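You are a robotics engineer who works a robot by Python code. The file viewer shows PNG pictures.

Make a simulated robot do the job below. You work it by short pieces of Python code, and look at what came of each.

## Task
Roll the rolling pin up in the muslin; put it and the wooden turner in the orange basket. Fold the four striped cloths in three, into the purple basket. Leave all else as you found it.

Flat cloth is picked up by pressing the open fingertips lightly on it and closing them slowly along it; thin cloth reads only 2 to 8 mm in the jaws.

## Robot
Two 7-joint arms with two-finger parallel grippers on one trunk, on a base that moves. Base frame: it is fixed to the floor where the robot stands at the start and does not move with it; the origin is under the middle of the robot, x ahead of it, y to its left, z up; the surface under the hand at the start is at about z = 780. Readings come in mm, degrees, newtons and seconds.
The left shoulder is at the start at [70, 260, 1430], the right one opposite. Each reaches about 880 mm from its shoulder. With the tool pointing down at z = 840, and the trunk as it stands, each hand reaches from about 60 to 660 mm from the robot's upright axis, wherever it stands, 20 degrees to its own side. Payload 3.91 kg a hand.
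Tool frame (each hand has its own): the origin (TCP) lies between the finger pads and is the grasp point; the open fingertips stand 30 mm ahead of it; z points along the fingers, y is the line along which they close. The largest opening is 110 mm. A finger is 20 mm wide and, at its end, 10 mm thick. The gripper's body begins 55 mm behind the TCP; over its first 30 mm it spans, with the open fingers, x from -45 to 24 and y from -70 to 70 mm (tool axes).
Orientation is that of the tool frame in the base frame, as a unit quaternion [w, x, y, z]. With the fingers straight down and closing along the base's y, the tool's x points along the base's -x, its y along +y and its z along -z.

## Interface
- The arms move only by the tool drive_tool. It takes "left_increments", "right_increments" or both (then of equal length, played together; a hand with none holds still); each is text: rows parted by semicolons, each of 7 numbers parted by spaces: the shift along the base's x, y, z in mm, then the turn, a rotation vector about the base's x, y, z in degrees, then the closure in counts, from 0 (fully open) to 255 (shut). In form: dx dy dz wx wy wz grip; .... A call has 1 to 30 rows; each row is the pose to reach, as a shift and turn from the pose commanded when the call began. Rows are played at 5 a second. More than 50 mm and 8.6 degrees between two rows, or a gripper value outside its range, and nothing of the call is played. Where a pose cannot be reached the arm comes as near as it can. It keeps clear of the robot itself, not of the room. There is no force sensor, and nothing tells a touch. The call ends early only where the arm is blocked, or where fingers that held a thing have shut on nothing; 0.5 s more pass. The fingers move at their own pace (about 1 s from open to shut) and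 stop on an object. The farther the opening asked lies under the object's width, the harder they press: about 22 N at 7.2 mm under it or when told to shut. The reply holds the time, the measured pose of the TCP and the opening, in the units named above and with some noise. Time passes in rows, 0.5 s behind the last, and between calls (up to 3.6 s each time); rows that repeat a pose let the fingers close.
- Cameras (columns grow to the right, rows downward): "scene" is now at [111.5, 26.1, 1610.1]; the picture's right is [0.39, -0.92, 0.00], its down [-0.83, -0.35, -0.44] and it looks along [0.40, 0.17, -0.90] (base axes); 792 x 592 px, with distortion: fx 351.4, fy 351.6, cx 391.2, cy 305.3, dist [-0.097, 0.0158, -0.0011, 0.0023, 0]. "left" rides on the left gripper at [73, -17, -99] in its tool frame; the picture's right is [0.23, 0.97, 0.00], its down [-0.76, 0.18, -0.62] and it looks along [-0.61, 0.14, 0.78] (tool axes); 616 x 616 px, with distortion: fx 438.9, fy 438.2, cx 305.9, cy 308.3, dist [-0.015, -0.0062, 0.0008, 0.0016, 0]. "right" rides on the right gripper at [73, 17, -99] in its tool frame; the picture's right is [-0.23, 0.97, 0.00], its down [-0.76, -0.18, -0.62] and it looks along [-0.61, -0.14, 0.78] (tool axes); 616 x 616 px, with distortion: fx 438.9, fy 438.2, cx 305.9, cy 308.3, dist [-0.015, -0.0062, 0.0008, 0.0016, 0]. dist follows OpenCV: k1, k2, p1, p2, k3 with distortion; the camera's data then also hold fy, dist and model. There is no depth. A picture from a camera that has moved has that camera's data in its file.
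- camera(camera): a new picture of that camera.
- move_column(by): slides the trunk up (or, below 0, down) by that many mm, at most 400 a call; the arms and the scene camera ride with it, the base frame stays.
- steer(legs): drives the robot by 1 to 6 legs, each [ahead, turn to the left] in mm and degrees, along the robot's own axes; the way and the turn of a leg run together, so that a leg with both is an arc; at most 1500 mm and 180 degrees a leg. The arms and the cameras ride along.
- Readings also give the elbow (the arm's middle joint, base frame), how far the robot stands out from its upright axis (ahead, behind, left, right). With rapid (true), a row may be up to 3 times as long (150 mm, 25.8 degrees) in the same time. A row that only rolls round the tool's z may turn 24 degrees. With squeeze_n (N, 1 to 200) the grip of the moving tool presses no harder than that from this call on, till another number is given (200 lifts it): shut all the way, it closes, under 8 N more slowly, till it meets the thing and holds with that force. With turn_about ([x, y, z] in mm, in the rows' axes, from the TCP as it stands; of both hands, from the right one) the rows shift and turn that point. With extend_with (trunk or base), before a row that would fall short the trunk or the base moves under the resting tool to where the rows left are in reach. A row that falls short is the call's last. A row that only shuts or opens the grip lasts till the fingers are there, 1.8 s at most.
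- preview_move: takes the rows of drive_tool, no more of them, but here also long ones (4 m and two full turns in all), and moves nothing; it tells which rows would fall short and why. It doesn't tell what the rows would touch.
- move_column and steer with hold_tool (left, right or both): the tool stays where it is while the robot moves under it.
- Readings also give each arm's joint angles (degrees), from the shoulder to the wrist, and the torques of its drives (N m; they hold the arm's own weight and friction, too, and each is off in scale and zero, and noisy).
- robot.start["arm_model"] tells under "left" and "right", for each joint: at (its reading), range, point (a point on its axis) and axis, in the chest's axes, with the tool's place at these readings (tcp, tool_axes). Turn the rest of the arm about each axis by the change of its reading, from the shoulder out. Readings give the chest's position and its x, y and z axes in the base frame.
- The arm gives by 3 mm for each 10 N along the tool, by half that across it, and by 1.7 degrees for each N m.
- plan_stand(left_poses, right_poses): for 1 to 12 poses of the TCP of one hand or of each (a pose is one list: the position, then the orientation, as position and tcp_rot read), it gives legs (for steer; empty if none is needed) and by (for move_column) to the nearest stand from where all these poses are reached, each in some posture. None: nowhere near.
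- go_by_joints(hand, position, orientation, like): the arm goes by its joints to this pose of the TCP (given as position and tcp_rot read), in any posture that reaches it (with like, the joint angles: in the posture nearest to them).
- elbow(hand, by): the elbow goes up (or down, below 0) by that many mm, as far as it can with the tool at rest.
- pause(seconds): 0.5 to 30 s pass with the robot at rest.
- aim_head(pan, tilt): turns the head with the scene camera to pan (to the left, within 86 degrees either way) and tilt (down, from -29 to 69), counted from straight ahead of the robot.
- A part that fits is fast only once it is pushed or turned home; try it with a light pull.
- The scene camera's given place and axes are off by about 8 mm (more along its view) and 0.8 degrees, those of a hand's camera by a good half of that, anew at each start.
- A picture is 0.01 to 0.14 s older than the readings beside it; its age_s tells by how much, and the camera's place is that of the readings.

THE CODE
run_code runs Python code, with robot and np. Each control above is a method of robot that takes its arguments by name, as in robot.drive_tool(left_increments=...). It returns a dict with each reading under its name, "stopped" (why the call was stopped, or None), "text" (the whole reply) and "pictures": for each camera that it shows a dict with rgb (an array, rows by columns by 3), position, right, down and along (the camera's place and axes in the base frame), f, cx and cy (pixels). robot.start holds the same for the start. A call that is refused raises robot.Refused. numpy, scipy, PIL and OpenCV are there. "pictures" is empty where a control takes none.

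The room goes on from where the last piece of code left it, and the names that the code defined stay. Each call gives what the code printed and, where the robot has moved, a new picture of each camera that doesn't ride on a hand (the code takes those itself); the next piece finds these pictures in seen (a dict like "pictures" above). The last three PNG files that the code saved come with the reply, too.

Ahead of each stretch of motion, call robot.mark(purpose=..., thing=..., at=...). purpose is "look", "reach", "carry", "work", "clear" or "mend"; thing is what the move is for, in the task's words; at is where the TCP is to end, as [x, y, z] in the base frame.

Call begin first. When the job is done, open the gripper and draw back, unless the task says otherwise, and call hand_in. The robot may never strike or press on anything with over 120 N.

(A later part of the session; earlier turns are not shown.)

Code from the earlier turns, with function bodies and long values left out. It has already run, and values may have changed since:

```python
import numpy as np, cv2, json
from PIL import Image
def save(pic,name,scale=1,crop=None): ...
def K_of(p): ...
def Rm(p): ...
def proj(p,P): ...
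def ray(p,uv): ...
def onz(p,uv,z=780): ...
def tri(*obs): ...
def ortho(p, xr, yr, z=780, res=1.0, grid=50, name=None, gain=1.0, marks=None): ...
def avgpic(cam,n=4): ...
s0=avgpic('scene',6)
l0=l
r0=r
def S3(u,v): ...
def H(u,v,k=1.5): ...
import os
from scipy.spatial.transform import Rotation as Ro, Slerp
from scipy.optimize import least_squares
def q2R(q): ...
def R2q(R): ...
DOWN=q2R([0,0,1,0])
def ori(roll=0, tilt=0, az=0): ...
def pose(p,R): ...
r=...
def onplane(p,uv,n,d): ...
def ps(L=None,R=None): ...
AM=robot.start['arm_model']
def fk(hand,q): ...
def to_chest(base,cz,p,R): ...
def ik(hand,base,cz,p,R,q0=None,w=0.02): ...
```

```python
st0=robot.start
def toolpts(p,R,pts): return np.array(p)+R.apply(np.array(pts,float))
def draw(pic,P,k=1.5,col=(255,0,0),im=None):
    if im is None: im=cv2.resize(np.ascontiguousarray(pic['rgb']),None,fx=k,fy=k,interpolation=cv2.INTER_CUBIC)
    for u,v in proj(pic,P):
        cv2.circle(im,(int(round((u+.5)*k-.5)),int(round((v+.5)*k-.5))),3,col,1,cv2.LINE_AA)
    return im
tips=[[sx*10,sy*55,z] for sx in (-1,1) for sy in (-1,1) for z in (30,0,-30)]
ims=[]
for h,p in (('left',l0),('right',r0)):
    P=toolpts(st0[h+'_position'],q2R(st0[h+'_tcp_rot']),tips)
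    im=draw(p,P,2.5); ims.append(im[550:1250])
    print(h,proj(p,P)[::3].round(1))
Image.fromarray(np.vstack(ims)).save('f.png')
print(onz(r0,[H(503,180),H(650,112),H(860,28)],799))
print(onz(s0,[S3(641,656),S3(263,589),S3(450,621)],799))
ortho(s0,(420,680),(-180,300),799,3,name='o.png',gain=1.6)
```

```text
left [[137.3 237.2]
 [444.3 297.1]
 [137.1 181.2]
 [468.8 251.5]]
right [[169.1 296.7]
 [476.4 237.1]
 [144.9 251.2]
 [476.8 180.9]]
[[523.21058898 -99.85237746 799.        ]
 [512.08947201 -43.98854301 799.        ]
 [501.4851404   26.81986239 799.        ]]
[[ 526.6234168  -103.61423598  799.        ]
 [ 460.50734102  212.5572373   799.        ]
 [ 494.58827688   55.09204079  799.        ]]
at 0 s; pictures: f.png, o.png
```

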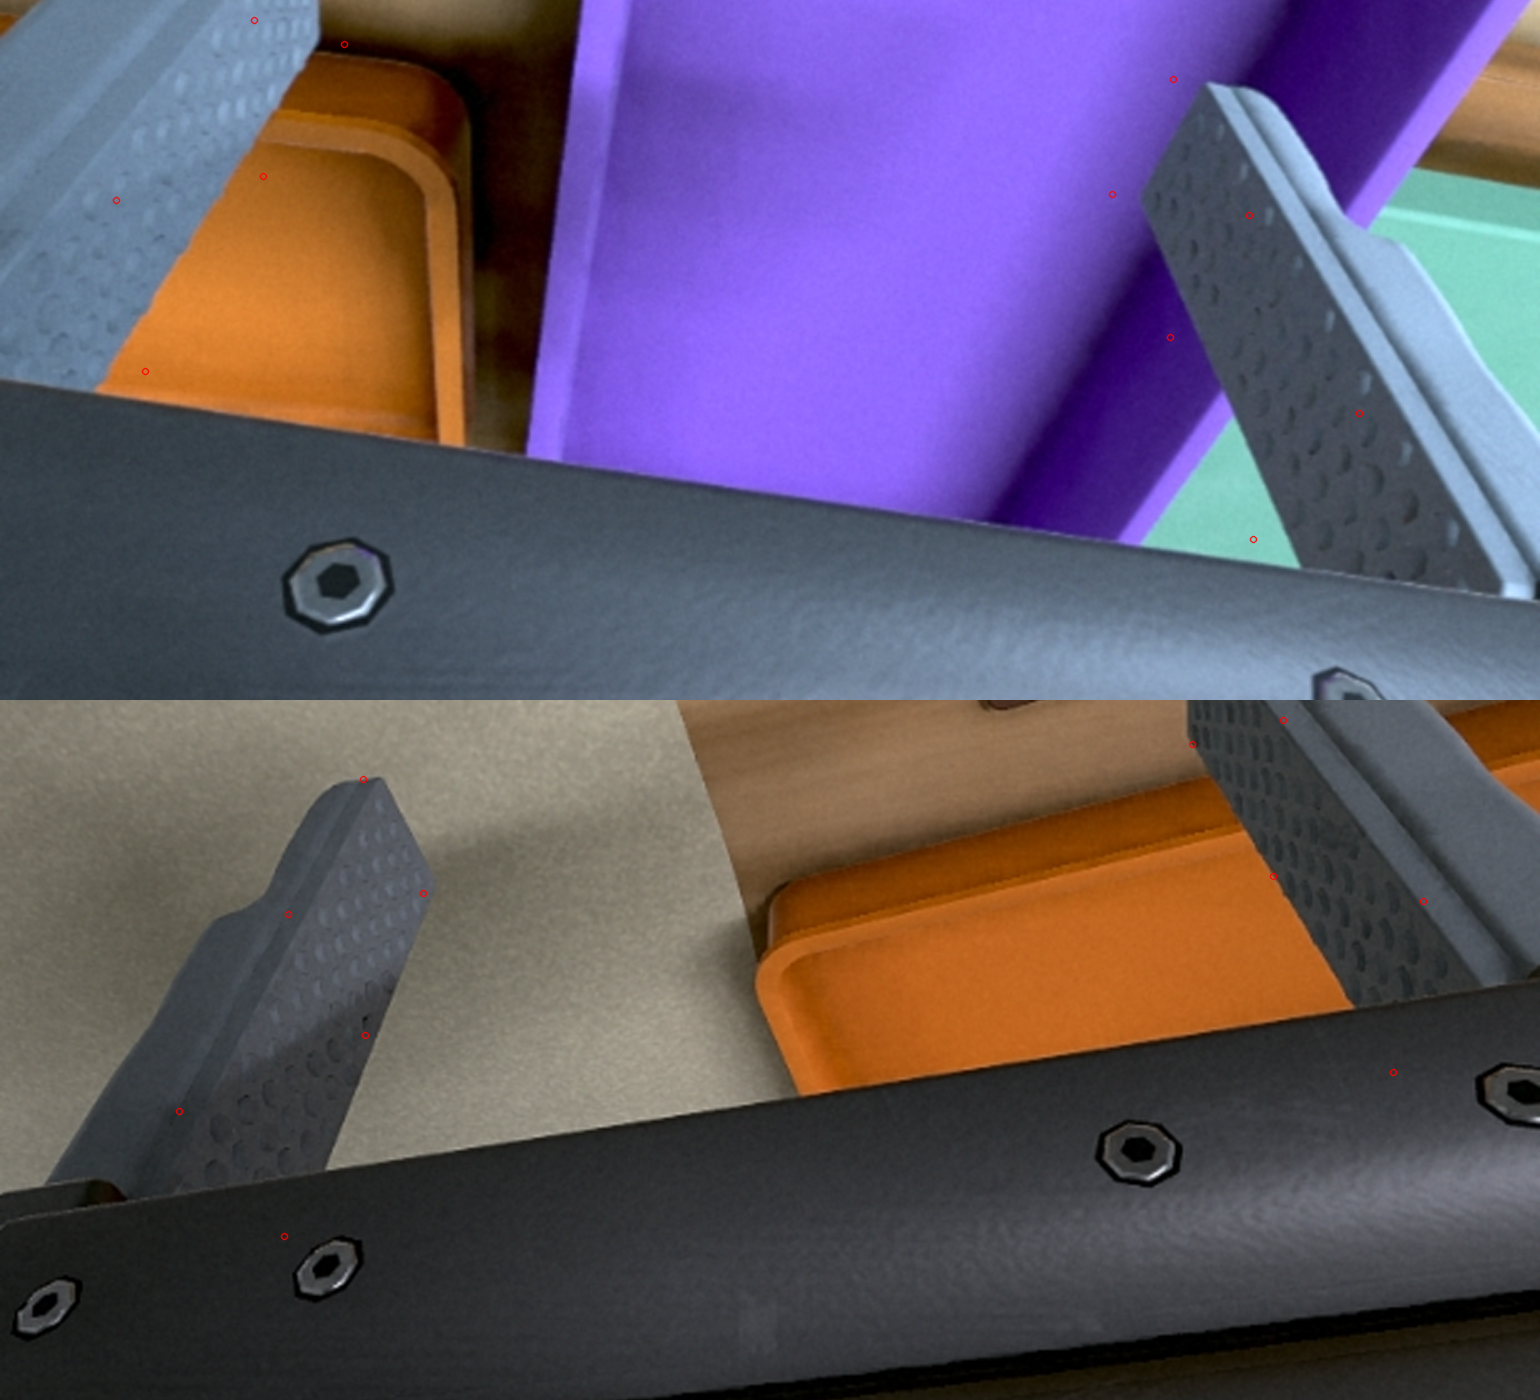

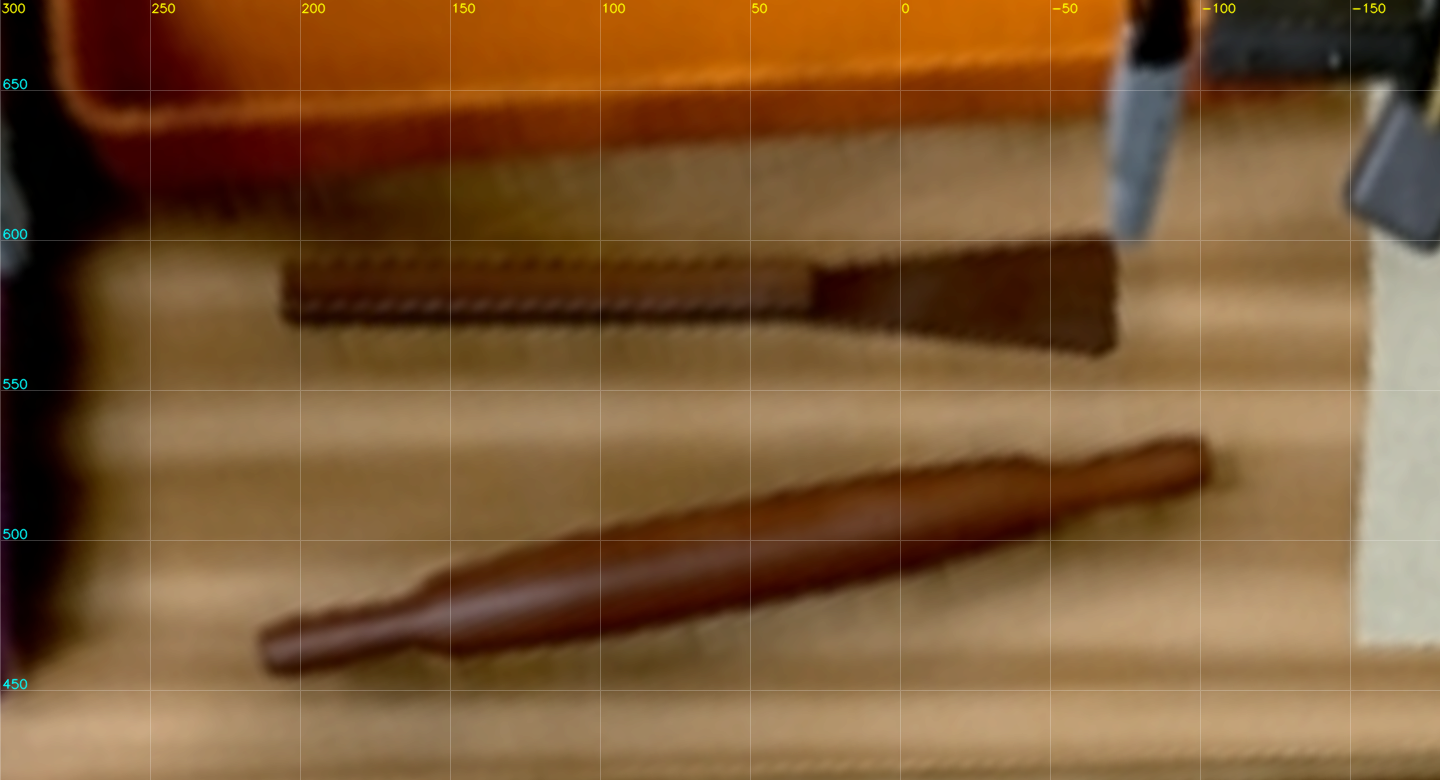

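```python
from scipy.interpolate import PchipInterpolator
HANDS=('left','right')
cmd={h:dict(p=np.array(st0[h+'_position'],float),R=DOWN,o=110.) for h in HANDS}
last=st0; LOG=[]
def g_of(o): return int(round(np.clip(255*(1-o/110.),0,255)))
def sync(r,hands=HANDS):
    for h in hands:
        cmd[h]['p']=np.array(r[h+'_position'],float); cmd[h]['R']=q2R(r[h+'_tcp_rot'])
def show(r,hands=HANDS):
    if r['stopped']: print('STOPPED',r['stopped'])
    for h in hands:
        p=np.array(r[h+'_position']); dR=np.degrees((q2R(r[h+'_tcp_rot'])*cmd[h]['R'].inv()).as_rotvec())
        print(h,'t',r['t'],p,'err',(p-cmd[h]['p']).round(1),dR.round(1),'open',r[h+'_opening'],'elbow',r[h+'_elbow'],'q',r[h+'_joint angles'])
def W(p=None,R=None,o=None): return dict(p=None if p is None else np.array(p,float),R=R,o=o)
def fill(h,ws):
    cur=dict(cmd[h]); out=[dict(cur)]
    for w in ws:
        for k in 'pRo':
            if w[k] is not None: cur[k]=w[k]
        out.append(dict(cur))
    return out
def plan(left=None,right=None,v=40,wv=7.5,ease=True,smooth=True,segrows=None):
    # waypoints of both hands are passed together; v mm a row, wv degrees a row at most
    P={h:fill(h,w) for h,w in (('left',left),('right',right)) if w}
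    n=max(len(x) for x in P.values())
    for x in P.values():
        while len(x)<n: x.append(dict(x[-1]))
    dur=[]
    for i in range(n-1):
        d=max(max(np.linalg.norm(x[i+1]['p']-x[i]['p'])/v,np.degrees((x[i+1]['R']*x[i]['R'].inv()).magnitude())/wv,abs(x[i+1]['o']-x[i]['o'])/30) for x in P.values())
        dur.append(max(d,0.3) if not(segrows and segrows[i]) else segrows[i])
    T=np.r_[0,np.cumsum(dur)]
    N=int(np.ceil(T[-1]+(1 if ease else 0)-1e-6))
    while True:
        u=np.arange(1,N+1)/N
        if ease and N>2:
            a=min(0.3,1.2/N); vm=1/(1-a)
            u=np.where(u<a,vm*u*u/(2*a),np.where(u>1-a,1-vm*(1-u)**2/(2*a),vm*(u-a/2)))
        t=np.clip(u*T[-1],0,T[-1]); out={}; ok=True
        for h,x in P.items():
            pp=np.array([w['p'] for w in x])
            ps_=PchipInterpolator(T,pp)(t) if smooth and n>2 else np.array([np.interp(t,T,pp[:,k]) for k in range(3)]).T
            Rs=Slerp(T,Ro.concatenate([w['R'] for w in x]))(t)
            os_=np.interp(t,T,[w['o'] for w in x])
            out[h]=[dict(p=ps_[i],R=Rs[i],o=os_[i]) for i in range(N)]
            seq=[x[0]]+out[h]
            for a_,b_ in zip(seq,seq[1:]):
                if np.linalg.norm(a_['p']-b_['p'])>49.5 or np.degrees((a_['R']*b_['R'].inv()).magnitude())>8.5: ok=False
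        if ok: return out
        N+=1
def rowtext(h,rows):
    c=cmd[h]
    return '; '.join(' '.join('%.2f'%x for x in np.r_[r['p']-c['p'],np.degrees((r['R']*c['R'].inv()).as_rotvec())])+' %d'%g_of(r['o']) for r in rows)
def play(rows,quiet=False,**kw):
    global last
    N=len(next(iter(rows.values())))
    k=int(np.ceil(N/30)); size=int(np.ceil(N/k))
    for i in range(0,N,size):
        part={h:r[i:i+size] for h,r in rows.items()}
        r=robot.drive_tool(**{h+'_increments':rowtext(h,x) for h,x in part.items()},**kw)
        last=r; LOG.append(r['text'])
        for h,x in part.items(): cmd[h]=dict(x[-1])
        bad=r['stopped'] or max(np.linalg.norm(np.array(r[h+'_position'])-cmd[h]['p']) for h in part)>10
        if bad:
            print('!!',r['text']); sync(r,list(part)); raise RuntimeError('move fell short')
    if not quiet: show(r,list(rows))
    return r
def go(left=None,right=None,v=40,wv=7.5,ease=True,smooth=True,segrows=None,quiet=False,**kw):
    return play(plan(left,right,v,wv,ease,smooth,segrows),quiet,**kw)
def preview(rows):
    N=len(next(iter(rows.values()))); idx=np.unique(np.linspace(0,N-1,min(N,30)).round().astype(int))
    r=robot.preview_move(**{h+'_increments':rowtext(h,[x[i] for i in idx]) for h,x in rows.items()})
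    print(N,'rows:',r['text']); return r
PICS=[]
def shot(cam,n=1):
    r=robot.camera(camera=cam); p=r['pictures'][cam] if n==1 else avgpic(cam,n)
    p=dict(p); p['cam']=cam
    if cam in HANDS: p['tp']=np.array(last[cam+'_position']); p['tR']=q2R(last[cam+'_tcp_rot'])
    PICS.append(p); return p
for h,p in (('left',l0),('right',r0)):
    p['cam']=h; p['tp']=np.array(st0[h+'_position']); p['tR']=q2R(st0[h+'_tcp_rot']); PICS.append(p)
s0['cam']='scene'; PICS.append(s0)
rows=plan(left=[W([500,150,915],ori(-55),85),W([492,56,880],ori(-78.7),70)],right=[W([380,-225,950],ori(0)),W([305,-275,935],ori(0))])
preview(rows)
robot.mark(purpose='reach',thing='rolling pin',at=[492,56,813])
play(rows)
l1=shot('left',3); r1=shot('right',3); s1=shot('scene',4)
save(l1,'l.png',1.5); save(r1,'r.png',1.5)
```

```text
12 rows: left hand would fall short: row 3, 4, 5, 6, 7, 8, 9, 10, 11, 12 (row 3: the arm would meet the robot's body; short by 21.0 mm and 7.0 degrees; another posture of the arm reaches the last pose; with extend_with the robot looks for a place from which the rows are in reach)
right hand would fall short: row 4, 5, 6, 7, 8, 9, 10, 11, 12 (row 4: the arm would meet the robot's body; short by 21.0 mm and 0.0 degrees; another posture of the arm reaches the last pose; with extend_with the robot looks for a place from which the rows are in reach)
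!! t: 2.9
left_position: [527.7, 293.8, 927.3]
left_tcp_rot: [-0.002, 0.091, 0.996, 0.001]
left_opening: 102.0
left_joint angles: [22.8, -2.8, 21.7, 78.7, -49.8, -104.3, 19.3]
left_joint torques: [22.84, 1.1, -0.22, 5.46, -0.07, 0.18, -0.02]
left_elbow: [243.0, 253.0, 1092.0]
left hand out of reach, approached as far as the arm can: row 3 (row 3: the arm would meet the robot's body; short by 21.0 mm and 7.0 degrees)
right_position: [481.6, -150.4, 961.3]
right_tcp_rot: [-0.001, 0.001, 1.0, 0.0]
right_opening: 110.0
right_joint angles: [13.8, -6.4, -9.0, 95.6, -11.3, -110.8, 20.9]
right_joint torques: [12.47, -2.82, -0.51, 7.23, 0.24, 0.16, 0.2]
right_elbow: [189.0, -213.0, 1073.0]
left joints allow a turn about the tool's z of: [0.0, -240.0]
right joints allow a turn about the tool's z of: [180.0, 0.0]
trunk travel left (down, up): [-940.0, 0.0]
robot x, y, heading: [1.7, -3.8, -0.0]
stands out: [580.0, 280.0, 390.0, 320.0]
chest position: [-0.5, -0.7, 1430.1]
chest axes: [[1.0, 0.0, 0.0004], [0.0, 1.0, 0.0005], [-0.0004, -0.0005, 1.0]]
head pan, tilt: [23.0, 64.0]
Traceback (most recent call last):
  File "code7", line 87, in <module>
    play(rows)
    ~~~~^^^^^^
  File "code7", line 66, in play
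    print('!!',r['text']); sync(r,list(part)); raise RuntimeError('move fell short')
                                               ^^^^^^^^^^^^^^^^^^^^^^^^^^^^^^^^^^^^^
RuntimeError: move fell short
at 3 s; pictures: scene
```

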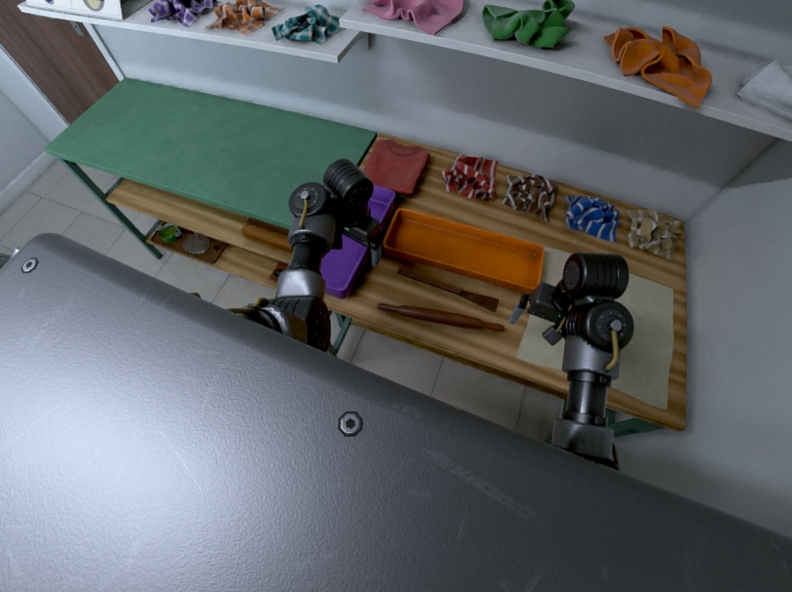

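```python
def pv(rows,verbose=True):
    N=len(next(iter(rows.values()))); idx=np.unique(np.linspace(0,N-1,min(N,30)).round().astype(int))
    r=robot.preview_move(**{h+'_increments':rowtext(h,[x[i] for i in idx]) for h,x in rows.items()})
    ok='short' not in r['text']
    if verbose: print(N,'rows:',r['text'])
    return ok
def go(left=None,right=None,v=40,wv=7.5,ease=True,smooth=True,segrows=None,quiet=False,**kw):
    rows=plan(left,right,v,wv,ease,smooth,segrows)
    if not pv(rows,False):
        pv(rows); raise RuntimeError('preview refuses; nothing moved')
    return play(rows,quiet,**kw)
cmd['left']['o']=102.
for nm,L in dict(a=[W([510,190,905],ori(-40,15),85),W([492,56,880],ori(-78.7),70)],
                 b=[W([510,190,905],ori(-40,25),85),W([492,56,880],ori(-78.7),70)],
                 c=[W([492,56,880],ori(-78.7),70)],
                 d=[W([510,190,905],ori(-40,15),85),W([492,56,880],ori(-78.7),70),W([492,56,813])]).items():
    print(nm); pv(plan(left=L))
for nm,R in dict(a=[W([305,-275,900],ori(0,20))],b=[W([305,-275,900],ori(0,30))],c=[W([305,-275,880],ori(0,10))],d=[W([305,-275,900],ori(-90,10))],e=[W([305,-275,900],ori(-90,20))]).items():
    print(nm); pv(plan(right=R)); print(ik('right',(0,0,0),1430,R[-1]['p'],R[-1]['R'],last['right_joint angles']))
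```

```text
a
11 rows: every row is in reach
b
13 rows: every row is in reach
c
11 rows: every row is in reach
d
13 rows: every row is in reach
a
7 rows: every row is in reach
(array([-25.,  -3.,  11., 122., -25., -76.,  14.]), 0.0, array([ -65., -246., 1075.]), array([ 240., -275., 1079.]))
b
7 rows: every row is in reach
(array([-31.,   5.,  -0., 122.,  -5., -61.,   9.]), 0.0, array([ -99., -295., 1092.]), array([ 210., -275., 1065.]))
c
7 rows: every row is in reach
(array([-20.,  -5.,  11., 117., -17., -86.,   5.]), 0.0, array([ -33., -231., 1066.]), array([ 272., -275., 1067.]))
d
14 rows: every row is in reach
(array([-21.,   2.,  -3., 121.,  17., -90.,  76.]), 0.0, array([ -36., -269., 1066.]), array([ 272., -275., 1087.]))
e
14 rows: right hand would fall short: row 13 (row 13: the arm would meet the robot's body; short by 12.0 mm and 5.0 degrees; another posture of the arm reaches the last pose; with extend_with the robot looks for a place from which the rows are in reach)
(array([-22., -21.,  17., 122.,  16., -76.,  48.]), 0.0, array([ -34., -133., 1088.]), array([ 240., -275., 1079.]))
at 3 s; pictures: scene
```

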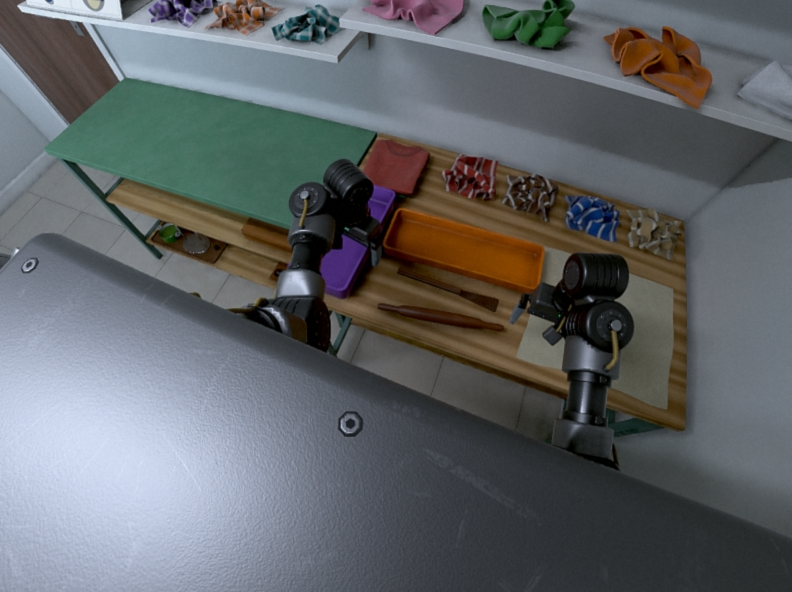

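```python
robot.mark(purpose='reach',thing='rolling pin',at=[492,56,813])
go(left=[W([510,180,905],ori(-42,12),85),W([492,56,880],ori(-78.7),70)],right=[W([400,-215,915],ori(0,10)),W([320,-265,880],ori(0,10))])
l1=shot('left',3); r1=shot('right',3); s1=shot('scene',4)
save(l1,'l.png',1.5); save(r1,'r.png',1.5)
```

```text
left t 5.6 [492.7  56.8 880.1] err [0.7 0.8 0.1] [-0.2  0.1 -0.3] open 71.0 elbow [260.0, 205.0, 1106.1] q [25.8, -7.0, -16.8, 62.6, -62.7, -88.4, 1.9]
right t 5.6 [ 320.4 -264.4  879.5] err [ 0.4  0.6 -0.5] [ 0.1  0.1 -0.1] open 110.0 elbow [-21.0, -247.0, 1062.0] q [-18.6, -2.5, 6.2, 115.4, -13.6, -86.7, 7.0]
at 6 s; pictures: scene, l.png, r.png
```

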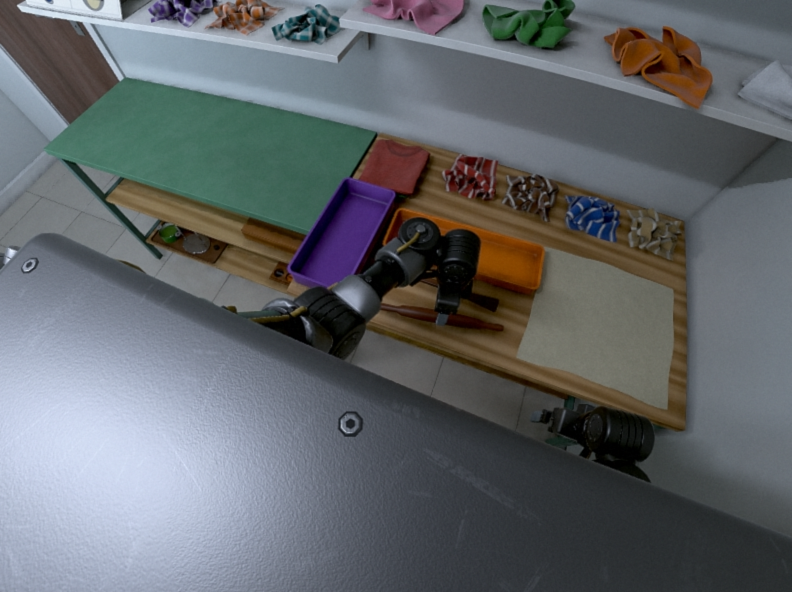

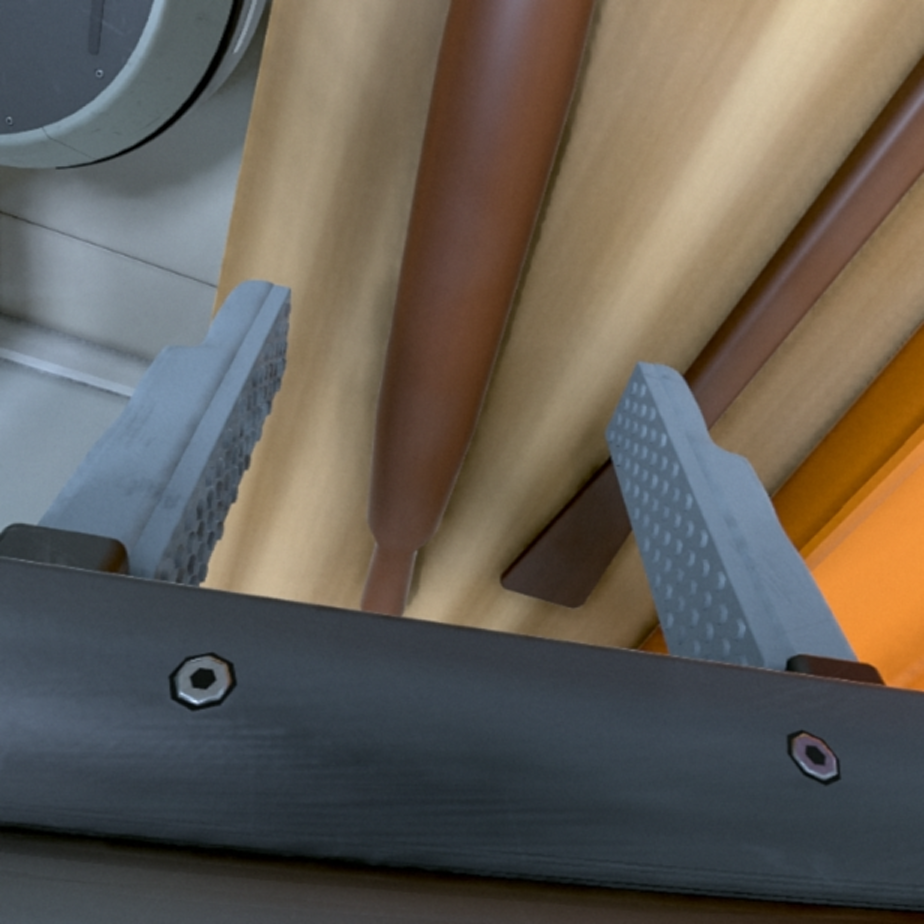

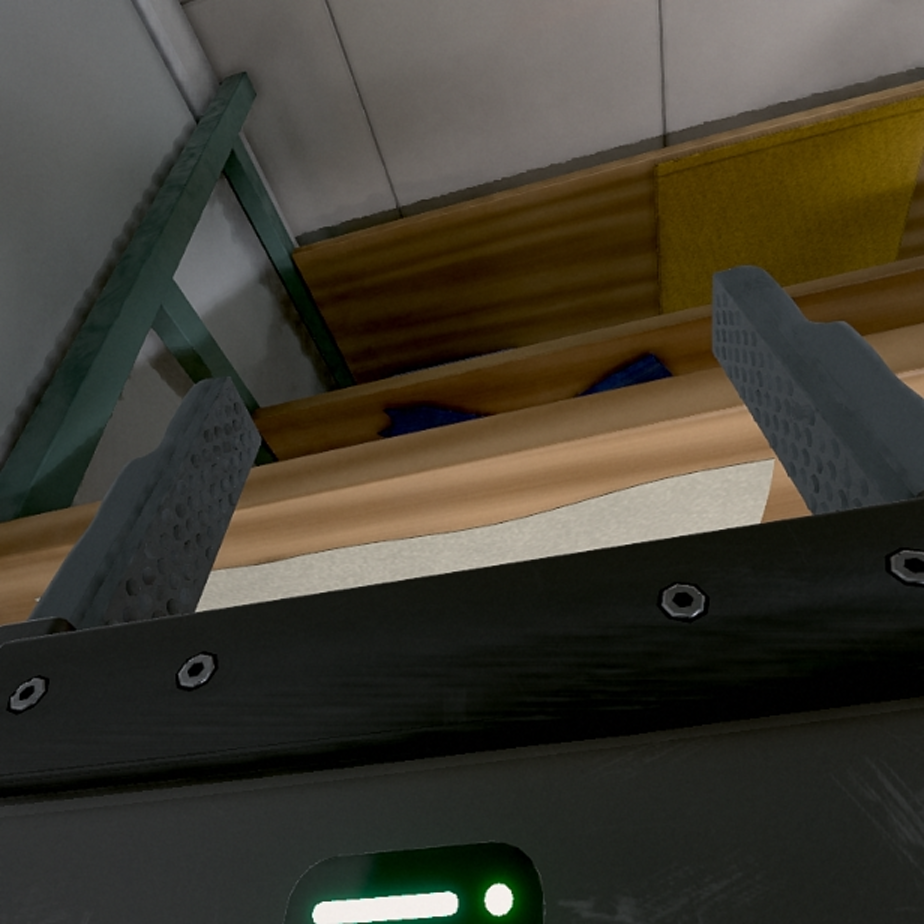

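```python
def zoom(pic,uvs,name,half=14,k=10,cols=4):
    tiles=[]
    for (u,v) in uvs:
        ui,vi=int(round(u)),int(round(v))
        im=cv2.copyMakeBorder(np.ascontiguousarray((pic if isinstance(pic,dict) else pic[len(tiles)])['rgb']),half,half,half,half,cv2.BORDER_CONSTANT)[vi:vi+2*half+1,ui:ui+2*half+1]
        im=cv2.resize(im,None,fx=k,fy=k,interpolation=cv2.INTER_CUBIC).astype(float)
        im=np.clip((im-im.min())*255/(im.max()-im.min()+1),0,255).astype(np.uint8)
        c=(int((u-ui+half+.5)*k),int((v-vi+half+.5)*k)); cv2.drawMarker(im,c,(255,0,0),cv2.MARKER_CROSS,10,1)
        cv2.putText(im,'%.1f,%.1f'%(u,v),(2,12),cv2.FONT_HERSHEY_SIMPLEX,.45,(0,255,0),1)
        tiles.append(im)
    while len(tiles)%cols: tiles.append(tiles[0]*0)
    Image.fromarray(np.vstack([np.hstack(tiles[i:i+cols]) for i in range(0,len(tiles),cols)])).save(name)
uv=[H(189,267),H(191,355),H(724,379),H(685,450), H(291,289),H(289,365),H(638,362),H(606,432), H(231,377),H(261,440),H(714,273),H(713,352), H(337,62),H(773,460),S3(681,741),H(36,598)]
zoom([l0]*4+[l1]*4+[r0]*4+[r0,r1,s1,r1],uv,'z.png')
print(tri((r0,H(337,62)),(r1,H(773,460))))
print('leg foot',onz(r1,[H(220,80),H(245,72),H(256,97)],0))
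print('wall foot',onz(r1,[H(150,5),H(300,245)],0))
ortho(s1,(400,1150),(-620,560),780,1.3,name='o.png',gain=1.5)
```

```text
(array([ 473.7, -153.5,  775.1]), [0.9, 0.9])
leg foot [[ 4.63323234e+02 -5.88509034e+02 -1.13686838e-13]
 [ 4.62553106e+02 -5.52309188e+02 -1.13686838e-13]
 [ 4.94463473e+02 -5.51868453e+02 -1.13686838e-13]]
wall foot [[ 364.20068054 -631.02543625    0.        ]
 [ 713.9425639  -581.31044085    0.        ]]
at 6 s; pictures: z.png, o.png
```

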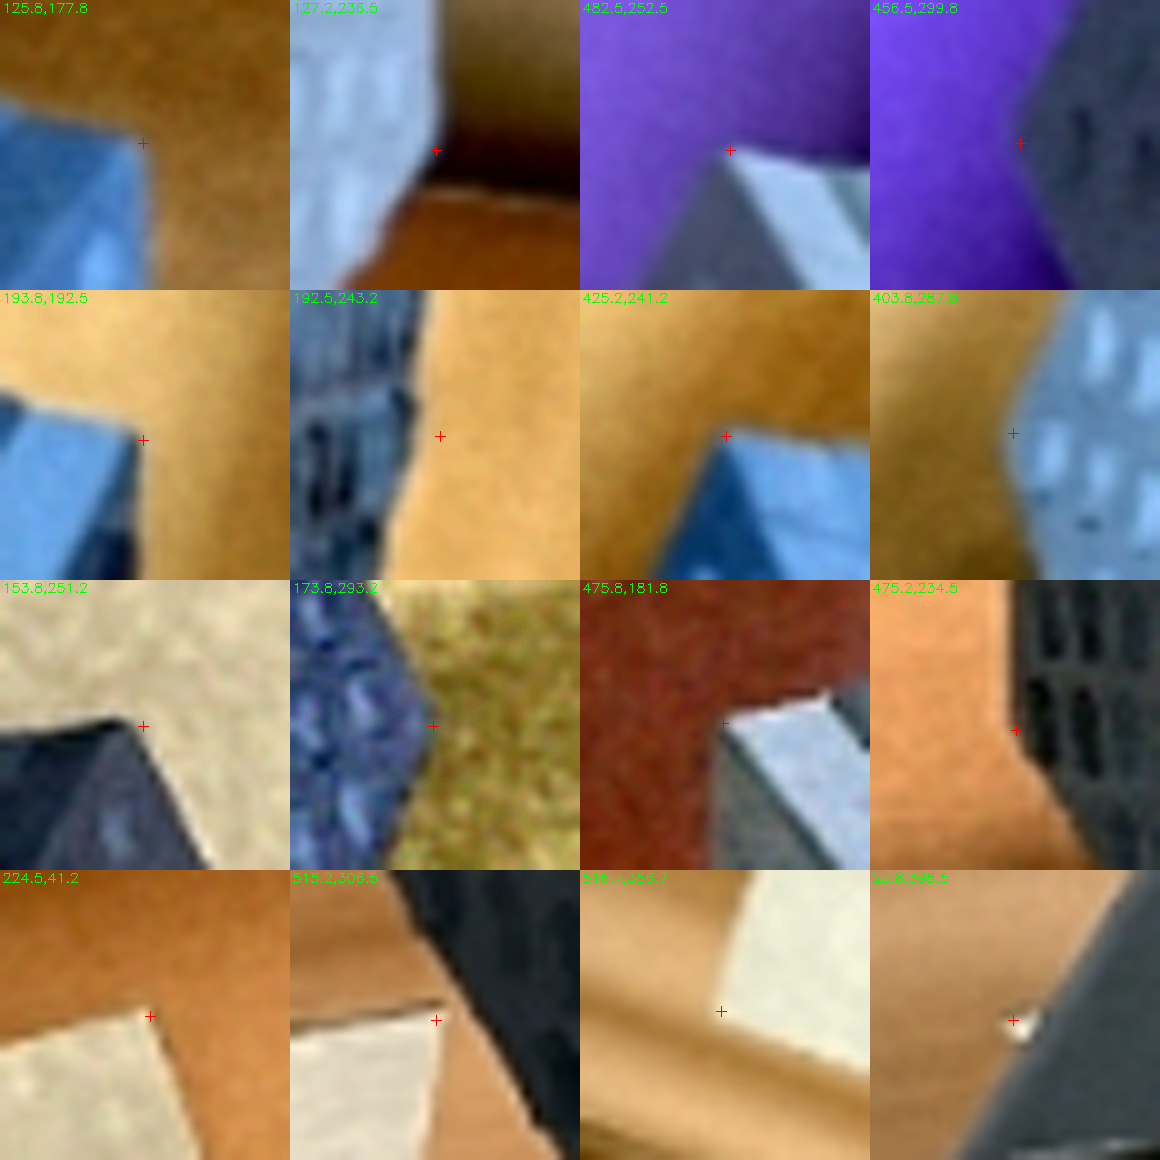

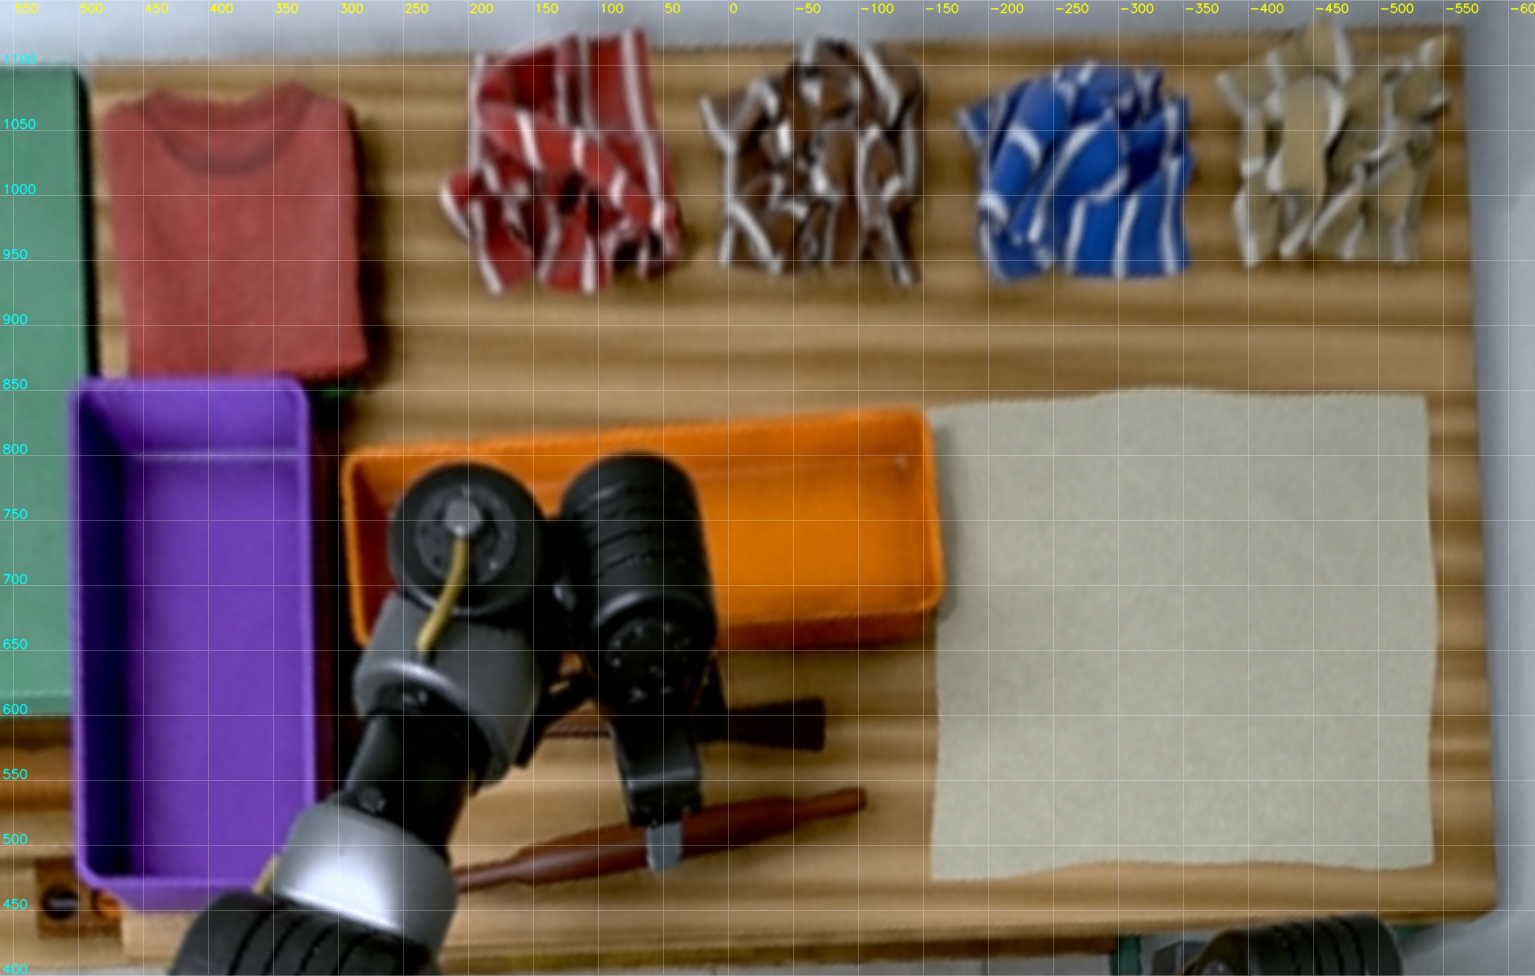

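```python
CAL={c:np.zeros(6) for c in ('left','right','scene')}; TZ=780.
def cal(p,C=None):
    d=(C or CAL)[p['cam']]; R=Rm(p)   # rows: right, down, along
    q=dict(p); q['position']=p['position']+d[:3]@R
    R2=Ro.from_rotvec(np.radians(d[3:])).as_matrix()@R
    q['right'],q['down'],q['along']=R2
    return q
OBS=[]   # (pic,uv,name,sigma)
PT={}    # name -> height above table or None
FING=[]  # (cam, uv, tool point)
FING+=[('left',(125.8,177.6),(10,-55,30)),('left',(127.6,235.5),(-10,-55,30)),('left',(481.8,251.9),(10,55,30)),('left',(455.6,299.0),(-10,55,30)),
       ('left',(193.6,191.7),(10,-35.3,30)),('left',(424.4,240.2),(10,35.3,30)),('left',(402.6,287.8),(-10,35.3,30)),
       ('right',(152.8,250.2),(10,-55,30)),('right',(174.2,293.0),(-10,-55,30)),('right',(474.8,181.2),(10,55,30)),('right',(474.7,235.0),(-10,55,30))]
def relcam(p):
    q=dict(p); Ri=p['tR'].inv()
    q['position']=Ri.apply(p['position']-p['tp'])
    for k in ('right','down','along'): q[k]=Ri.apply(p[k])
    return q
REL={'left':relcam(l0),'right':relcam(r0)}
print(REL['left']['position'],relcam(l1)['position'],REL['right']['position'],relcam(r1)['position'])
def add(name,h,*obs,s=0.8):
    PT[name]=h
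    for p,uv in obs: OBS.append((p,np.array(uv,float),name,s))
add('mNL',1.5,(r0,(224.3,40.4)),(r1,(516.1,305.6)),(s1,(516.3,356.9)))
add('mNR',1.5,(r1,(22.8,398.6)),(s1,S3(1133,899)))
add('tA',3,(r0,H(585,256)),(l1,H(499,584)),(s0,S3(616,606)),s=1.5)
add('tB',3,(r0,H(591,337)),(l1,H(580,609)),(s0,S3(627,570)),s=1.5)
add('tH',8,(l0,H(123,256)),(s0,S3(324,482)),s=2)
def bundle(tzprior=(780,4)):
    global TZ,PTS
    names=list(PT); X0=[]
    for n in names:
        ob=[o for o in OBS if o[2]==n]
        X0.append(onz(ob[0][0],ob[0][1],TZ+PT[n])[0] if PT[n] is not None else tri(*[(o[0],o[1]) for o in ob])[0])
    cams=list(CAL); sig={'left':[2.7]*3+[.28]*3,'right':[2.7]*3+[.28]*3,'scene':[4.5,4.5,8,.5,.5,.5]}
    def f(x):
        C={c:x[6*i:6*i+6] for i,c in enumerate(cams)}; tz=x[18]; X=x[19:].reshape(-1,3); res=[]
        for c in cams: res+=list(C[c]/sig[c])
        res.append((tz-tzprior[0])/tzprior[1])
        for n,P in zip(names,X):
            if PT[n] is not None: res.append((P[2]-tz-PT[n])/0.7)
        cache={}
        for p,uv,n,s in OBS:
            if id(p) not in cache: cache[id(p)]=cal(p,C)
            res+=list((proj(cache[id(p)],X[names.index(n)])[0]-uv)/s)
        for c,uv,P in FING: res+=list((proj(cal(REL[c],C),P)[0]-uv)/1.0)
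        return np.array(res)
    s=least_squares(f,np.r_[np.concatenate([CAL[c] for c in cams]),TZ,np.ravel(X0)],loss='soft_l1',f_scale=2)
    for i,c in enumerate(cams): CAL[c]=s.x[6*i:6*i+6]; print(c,CAL[c].round(2))
    TZ=s.x[18]; PTS=dict(zip(names,s.x[19:].reshape(-1,3)))
    cov=np.linalg.inv(s.jac.T@s.jac); print('TZ',TZ.round(1),'+-',np.sqrt(cov[18,18]).round(1),'rms',np.sqrt(np.mean(s.fun**2)).round(2))
    return s
s=bundle(); print({k:v.round(1) for k,v in PTS.items()}); print(s.fun[19:].round(1))
ortho(cal(l1),(420,620),(-120,200),TZ+16.5,4,name='o.png',grid=20,marks=[(492,56)])
```

```text
[ 72.9 -16.5 -98.9] [ 73.5507298  -16.83265036 -98.97096558] [ 73.03070834  16.25416929 -98.95416929] [ 72.86976628  16.42223703 -98.81784906]
left [-0.29 -1.41  9.73  0.02  0.14 -0.16]
right [-0.98  0.81 -4.27  0.17 -0.    0.06]
scene [ 0.36  0.96  5.74  0.08  0.14 -0.08]
TZ 777.5 +- 0.9 rms 0.73
{'mNL': array([ 471.6, -153.8,  778.8]), 'mNR': array([ 483.1, -536.3,  779. ]), 'tA': array([568. , -71.6, 780.7]), 'tB': array([608.8, -72.8, 780.5]), 'tH': array([582.9, 208. , 785.5])}
[-0.3 -0.   0.3 -0.   0.  -0.4  0.2  0.5 -0.  -0.1  0.1 -0.1  0.1 -0.3
 -0.2 -0.3  0.1  0.2 -0.5  0.1  0.3  0.2  0.  -0.1 -0.1  0.7 -0.1  0.
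  0.   0.1  0.2  0.1 -0.9 -0.3  1.7  0.4 -0.6 -0.4  0.9  1.9 -0.6 -0.3
 -1.2 -1.3  1.7 -0.7 -1.2  1.   0.4  0.1 -0.1 -0.2  0.6]
at 6 s; pictures: o.png
```

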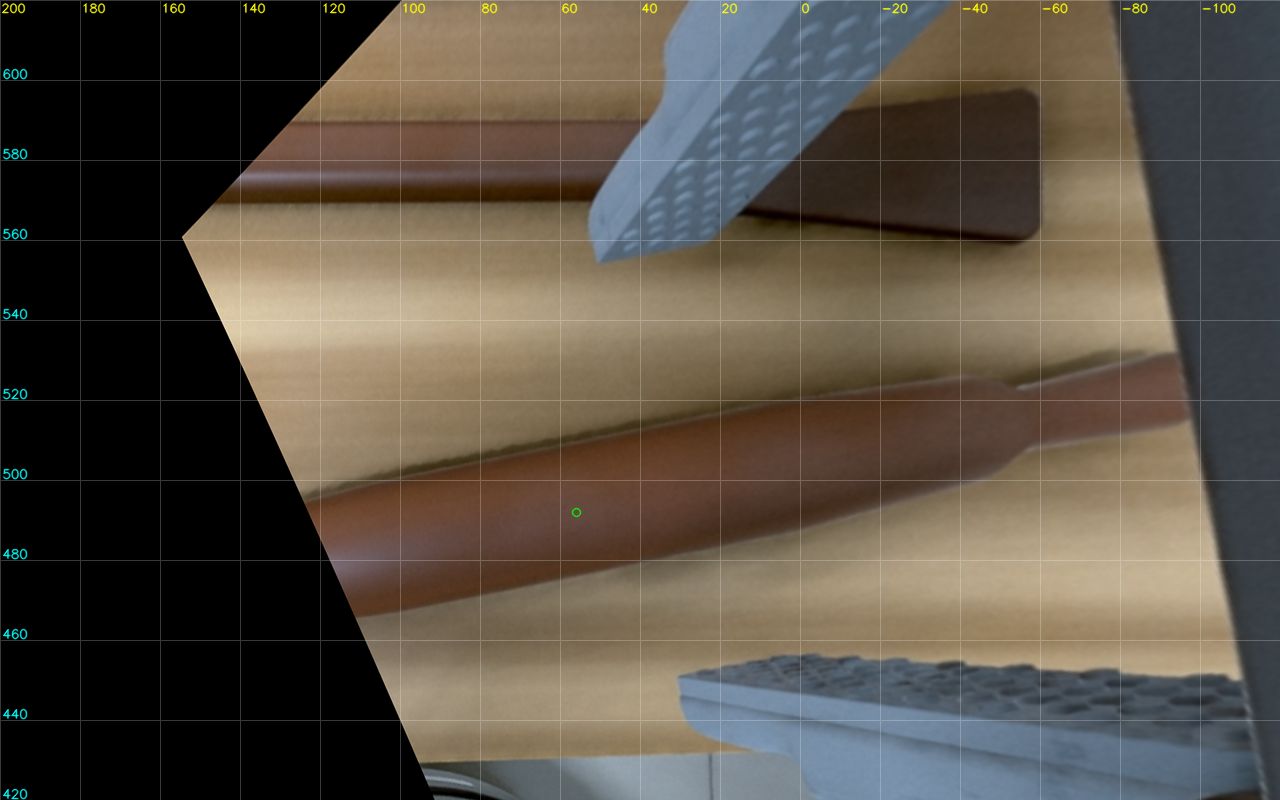

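```python
def hold(h,n=1,o=None): 
    c=dict(cmd[h]); 
    if o is not None: c['o']=o
    return [dict(c) for _ in range(n)]
def chain(*steps,quiet=False,**kw):
    # steps: dicts of plan() arguments, or ('grip',{hand:opening}), or ('wait',n); played as one run of rows
    saved={h:dict(cmd[h]) for h in HANDS}; rows={h:[] for h in HANDS}; used=set()
    try:
        for s in steps:
            if isinstance(s,tuple) and s[0]=='grip':
                part={h:hold(h,1,o) for h,o in s[1].items()}
            elif isinstance(s,tuple) and s[0]=='wait':
                part={h:hold(h,s[1]) for h in (used or HANDS)}
            elif isinstance(s,tuple) and s[0]=='rows': part=s[1]
            else: part=plan(**s)
            n=len(next(iter(part.values()))); used|=set(part)
            for h in HANDS:
                rows[h]+=part[h] if h in part else hold(h,n)
                cmd[h]=dict(rows[h][-1])
    finally:
        for h in HANDS: cmd[h]=saved[h]
    rows={h:rows[h] for h in HANDS if h in used}
    if kw.pop('dry',False): pv(rows); return rows
    if not pv(rows,False):
        pv(rows); raise RuntimeError('preview refuses; nothing moved')
    return play(rows,quiet,**kw)
robot.mark(purpose='reach',thing='rolling pin',at=[493,56,813])
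chain(dict(left=[W([493,56,813],o=56)],v=30),('grip',{'left':0}))
print(last['left_joint torques'])
assert 27<last['left_opening']<37
robot.mark(purpose='carry',thing='rolling pin',at=[565,-347,815])
go(left=[W([493,56,885])])
print(last['left_joint torques'])
def simdrive(b,legs,n=12):
    x,y,h=b; out=[]
    for d,a in legs:
        for i in range(n*10):
            h+=a/(20*n); x+=d/(10*n)*np.cos(np.radians(h)); y+=d/(10*n)*np.sin(np.radians(h)); h+=a/(20*n)
            if i%10==9: out.append((x,y,h))
    return np.array(out)
def b2w(b,p): 
    c,s=np.cos(np.radians(b[2])),np.sin(np.radians(b[2])); return np.array([b[0]+c*p[0]-s*p[1],b[1]+s*p[0]+c*p[1]])
for legs in ([[0,-63.8],[259,53.8]],[[30,-62],[232,52]]):
    tr=simdrive((0,0,0),legs); print(tr[-1].round(1),[round(min(b2w(b,p)[1] for b in tr)) for p in ((524,-102),(320,-335),(70,-320),(-21,-310))])
```

```text
left t 7.5 [493.5  55.9 812.2] err [ 0.5 -0.1 -0.8] [-0.5  0.1 -0.4] open 32.4 elbow [280.0, 223.0, 1116.0] q [29.8, -3.0, -34.4, 48.5, -45.1, -69.3, -4.0]
[24.69, -4.07, 2.61, 5.61, -0.08, 0.08, -0.06]
left t 8.6 [493.4  56.2 885.2] err [0.4 0.2 0.2] [-0.5 -0.  -0.4] open 32.4 elbow [261.0, 202.0, 1107.0] q [26.0, -7.6, -15.2, 62.9, -65.2, -89.5, 3.0]
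[23.09, -4.25, 1.08, 5.39, -0.06, 0.02, -0.05]
[ 199.6 -149.9  -10. ] [-524, -568, -477, -452]
[ 205.8 -146.4  -10. ] [-529, -566, -474, -448]
at 9 s; pictures: scene
```

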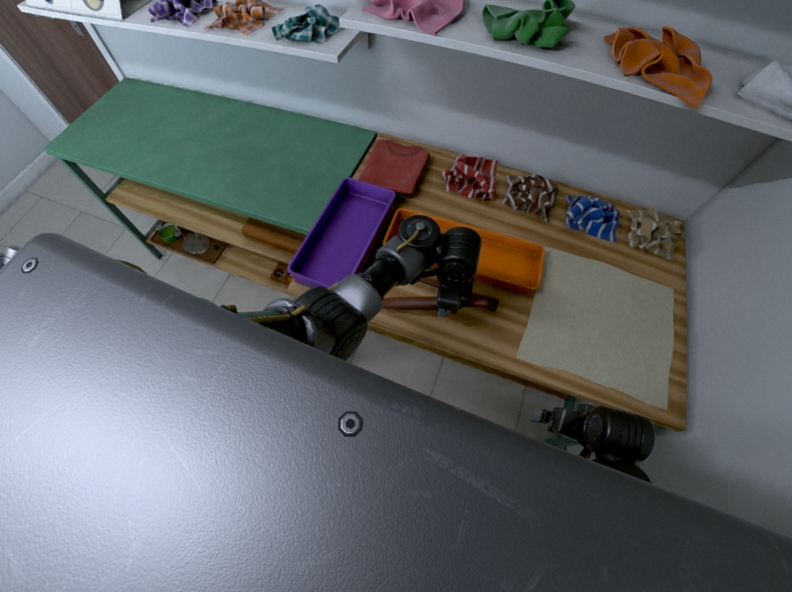

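```python
def base_of(r):
    ax=np.array(r['chest axes'])[0]; c=r['chest position']
    return (c[0],c[1],float(np.degrees(np.arctan2(ax[1],ax[0])))),c[2]
def after(r):
    global last
    last=r; LOG.append(r['text']); sync(r)
    print(r['stopped'],'base',np.round(base_of(r)[0],1),base_of(r)[1],r['robot x, y, heading'],'out',r['stands out']); show(r)
robot.mark(purpose='carry',thing='rolling pin',at=[565,-347,815])
after(robot.steer(legs=[[0,-63.8],[259,53.8]]))
last=robot.aim_head(pan=-10,tilt=66)
s2=shot('scene',4); r2=shot('right',2); l2=shot('left',2)
ortho(cal(s2),(400,1150),(-650,300),TZ,1.3,name='o.png',gain=1.3)
save(r2,'r.png',1.2); save(l2,'l.png',1.2)
```

```text
stopped in leg 1: the robot was blocked (the scanner: something stands in the base's way); the commanded pose is now the measured one base [  0.2  -0.2 -26.6] 1430.1 [-1.9, 1.2, -26.7] out [550.0, 280.0, 320.0, 340.0]
STOPPED stopped in leg 1: the robot was blocked (the scanner: something stands in the base's way); the commanded pose is now the measured one
left t 14.6 [ 466.6 -170.2  884.4] err [0. 0. 0.] [0. 0. 0.] open 32.4 elbow [324.0, 65.0, 1107.0] q [26.0, -7.5, -15.4, 62.7, -64.9, -89.2, 3.0]
right t 14.6 [ 168.2 -380.1  879.8] err [0. 0. 0.] [0. 0. 0.] open 110.0 elbow [-129.0, -211.0, 1062.0] q [-18.6, -2.5, 6.2, 115.5, -13.6, -86.8, 7.0]
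at 16 s; pictures: scene, o.png, r.png, l.png
```

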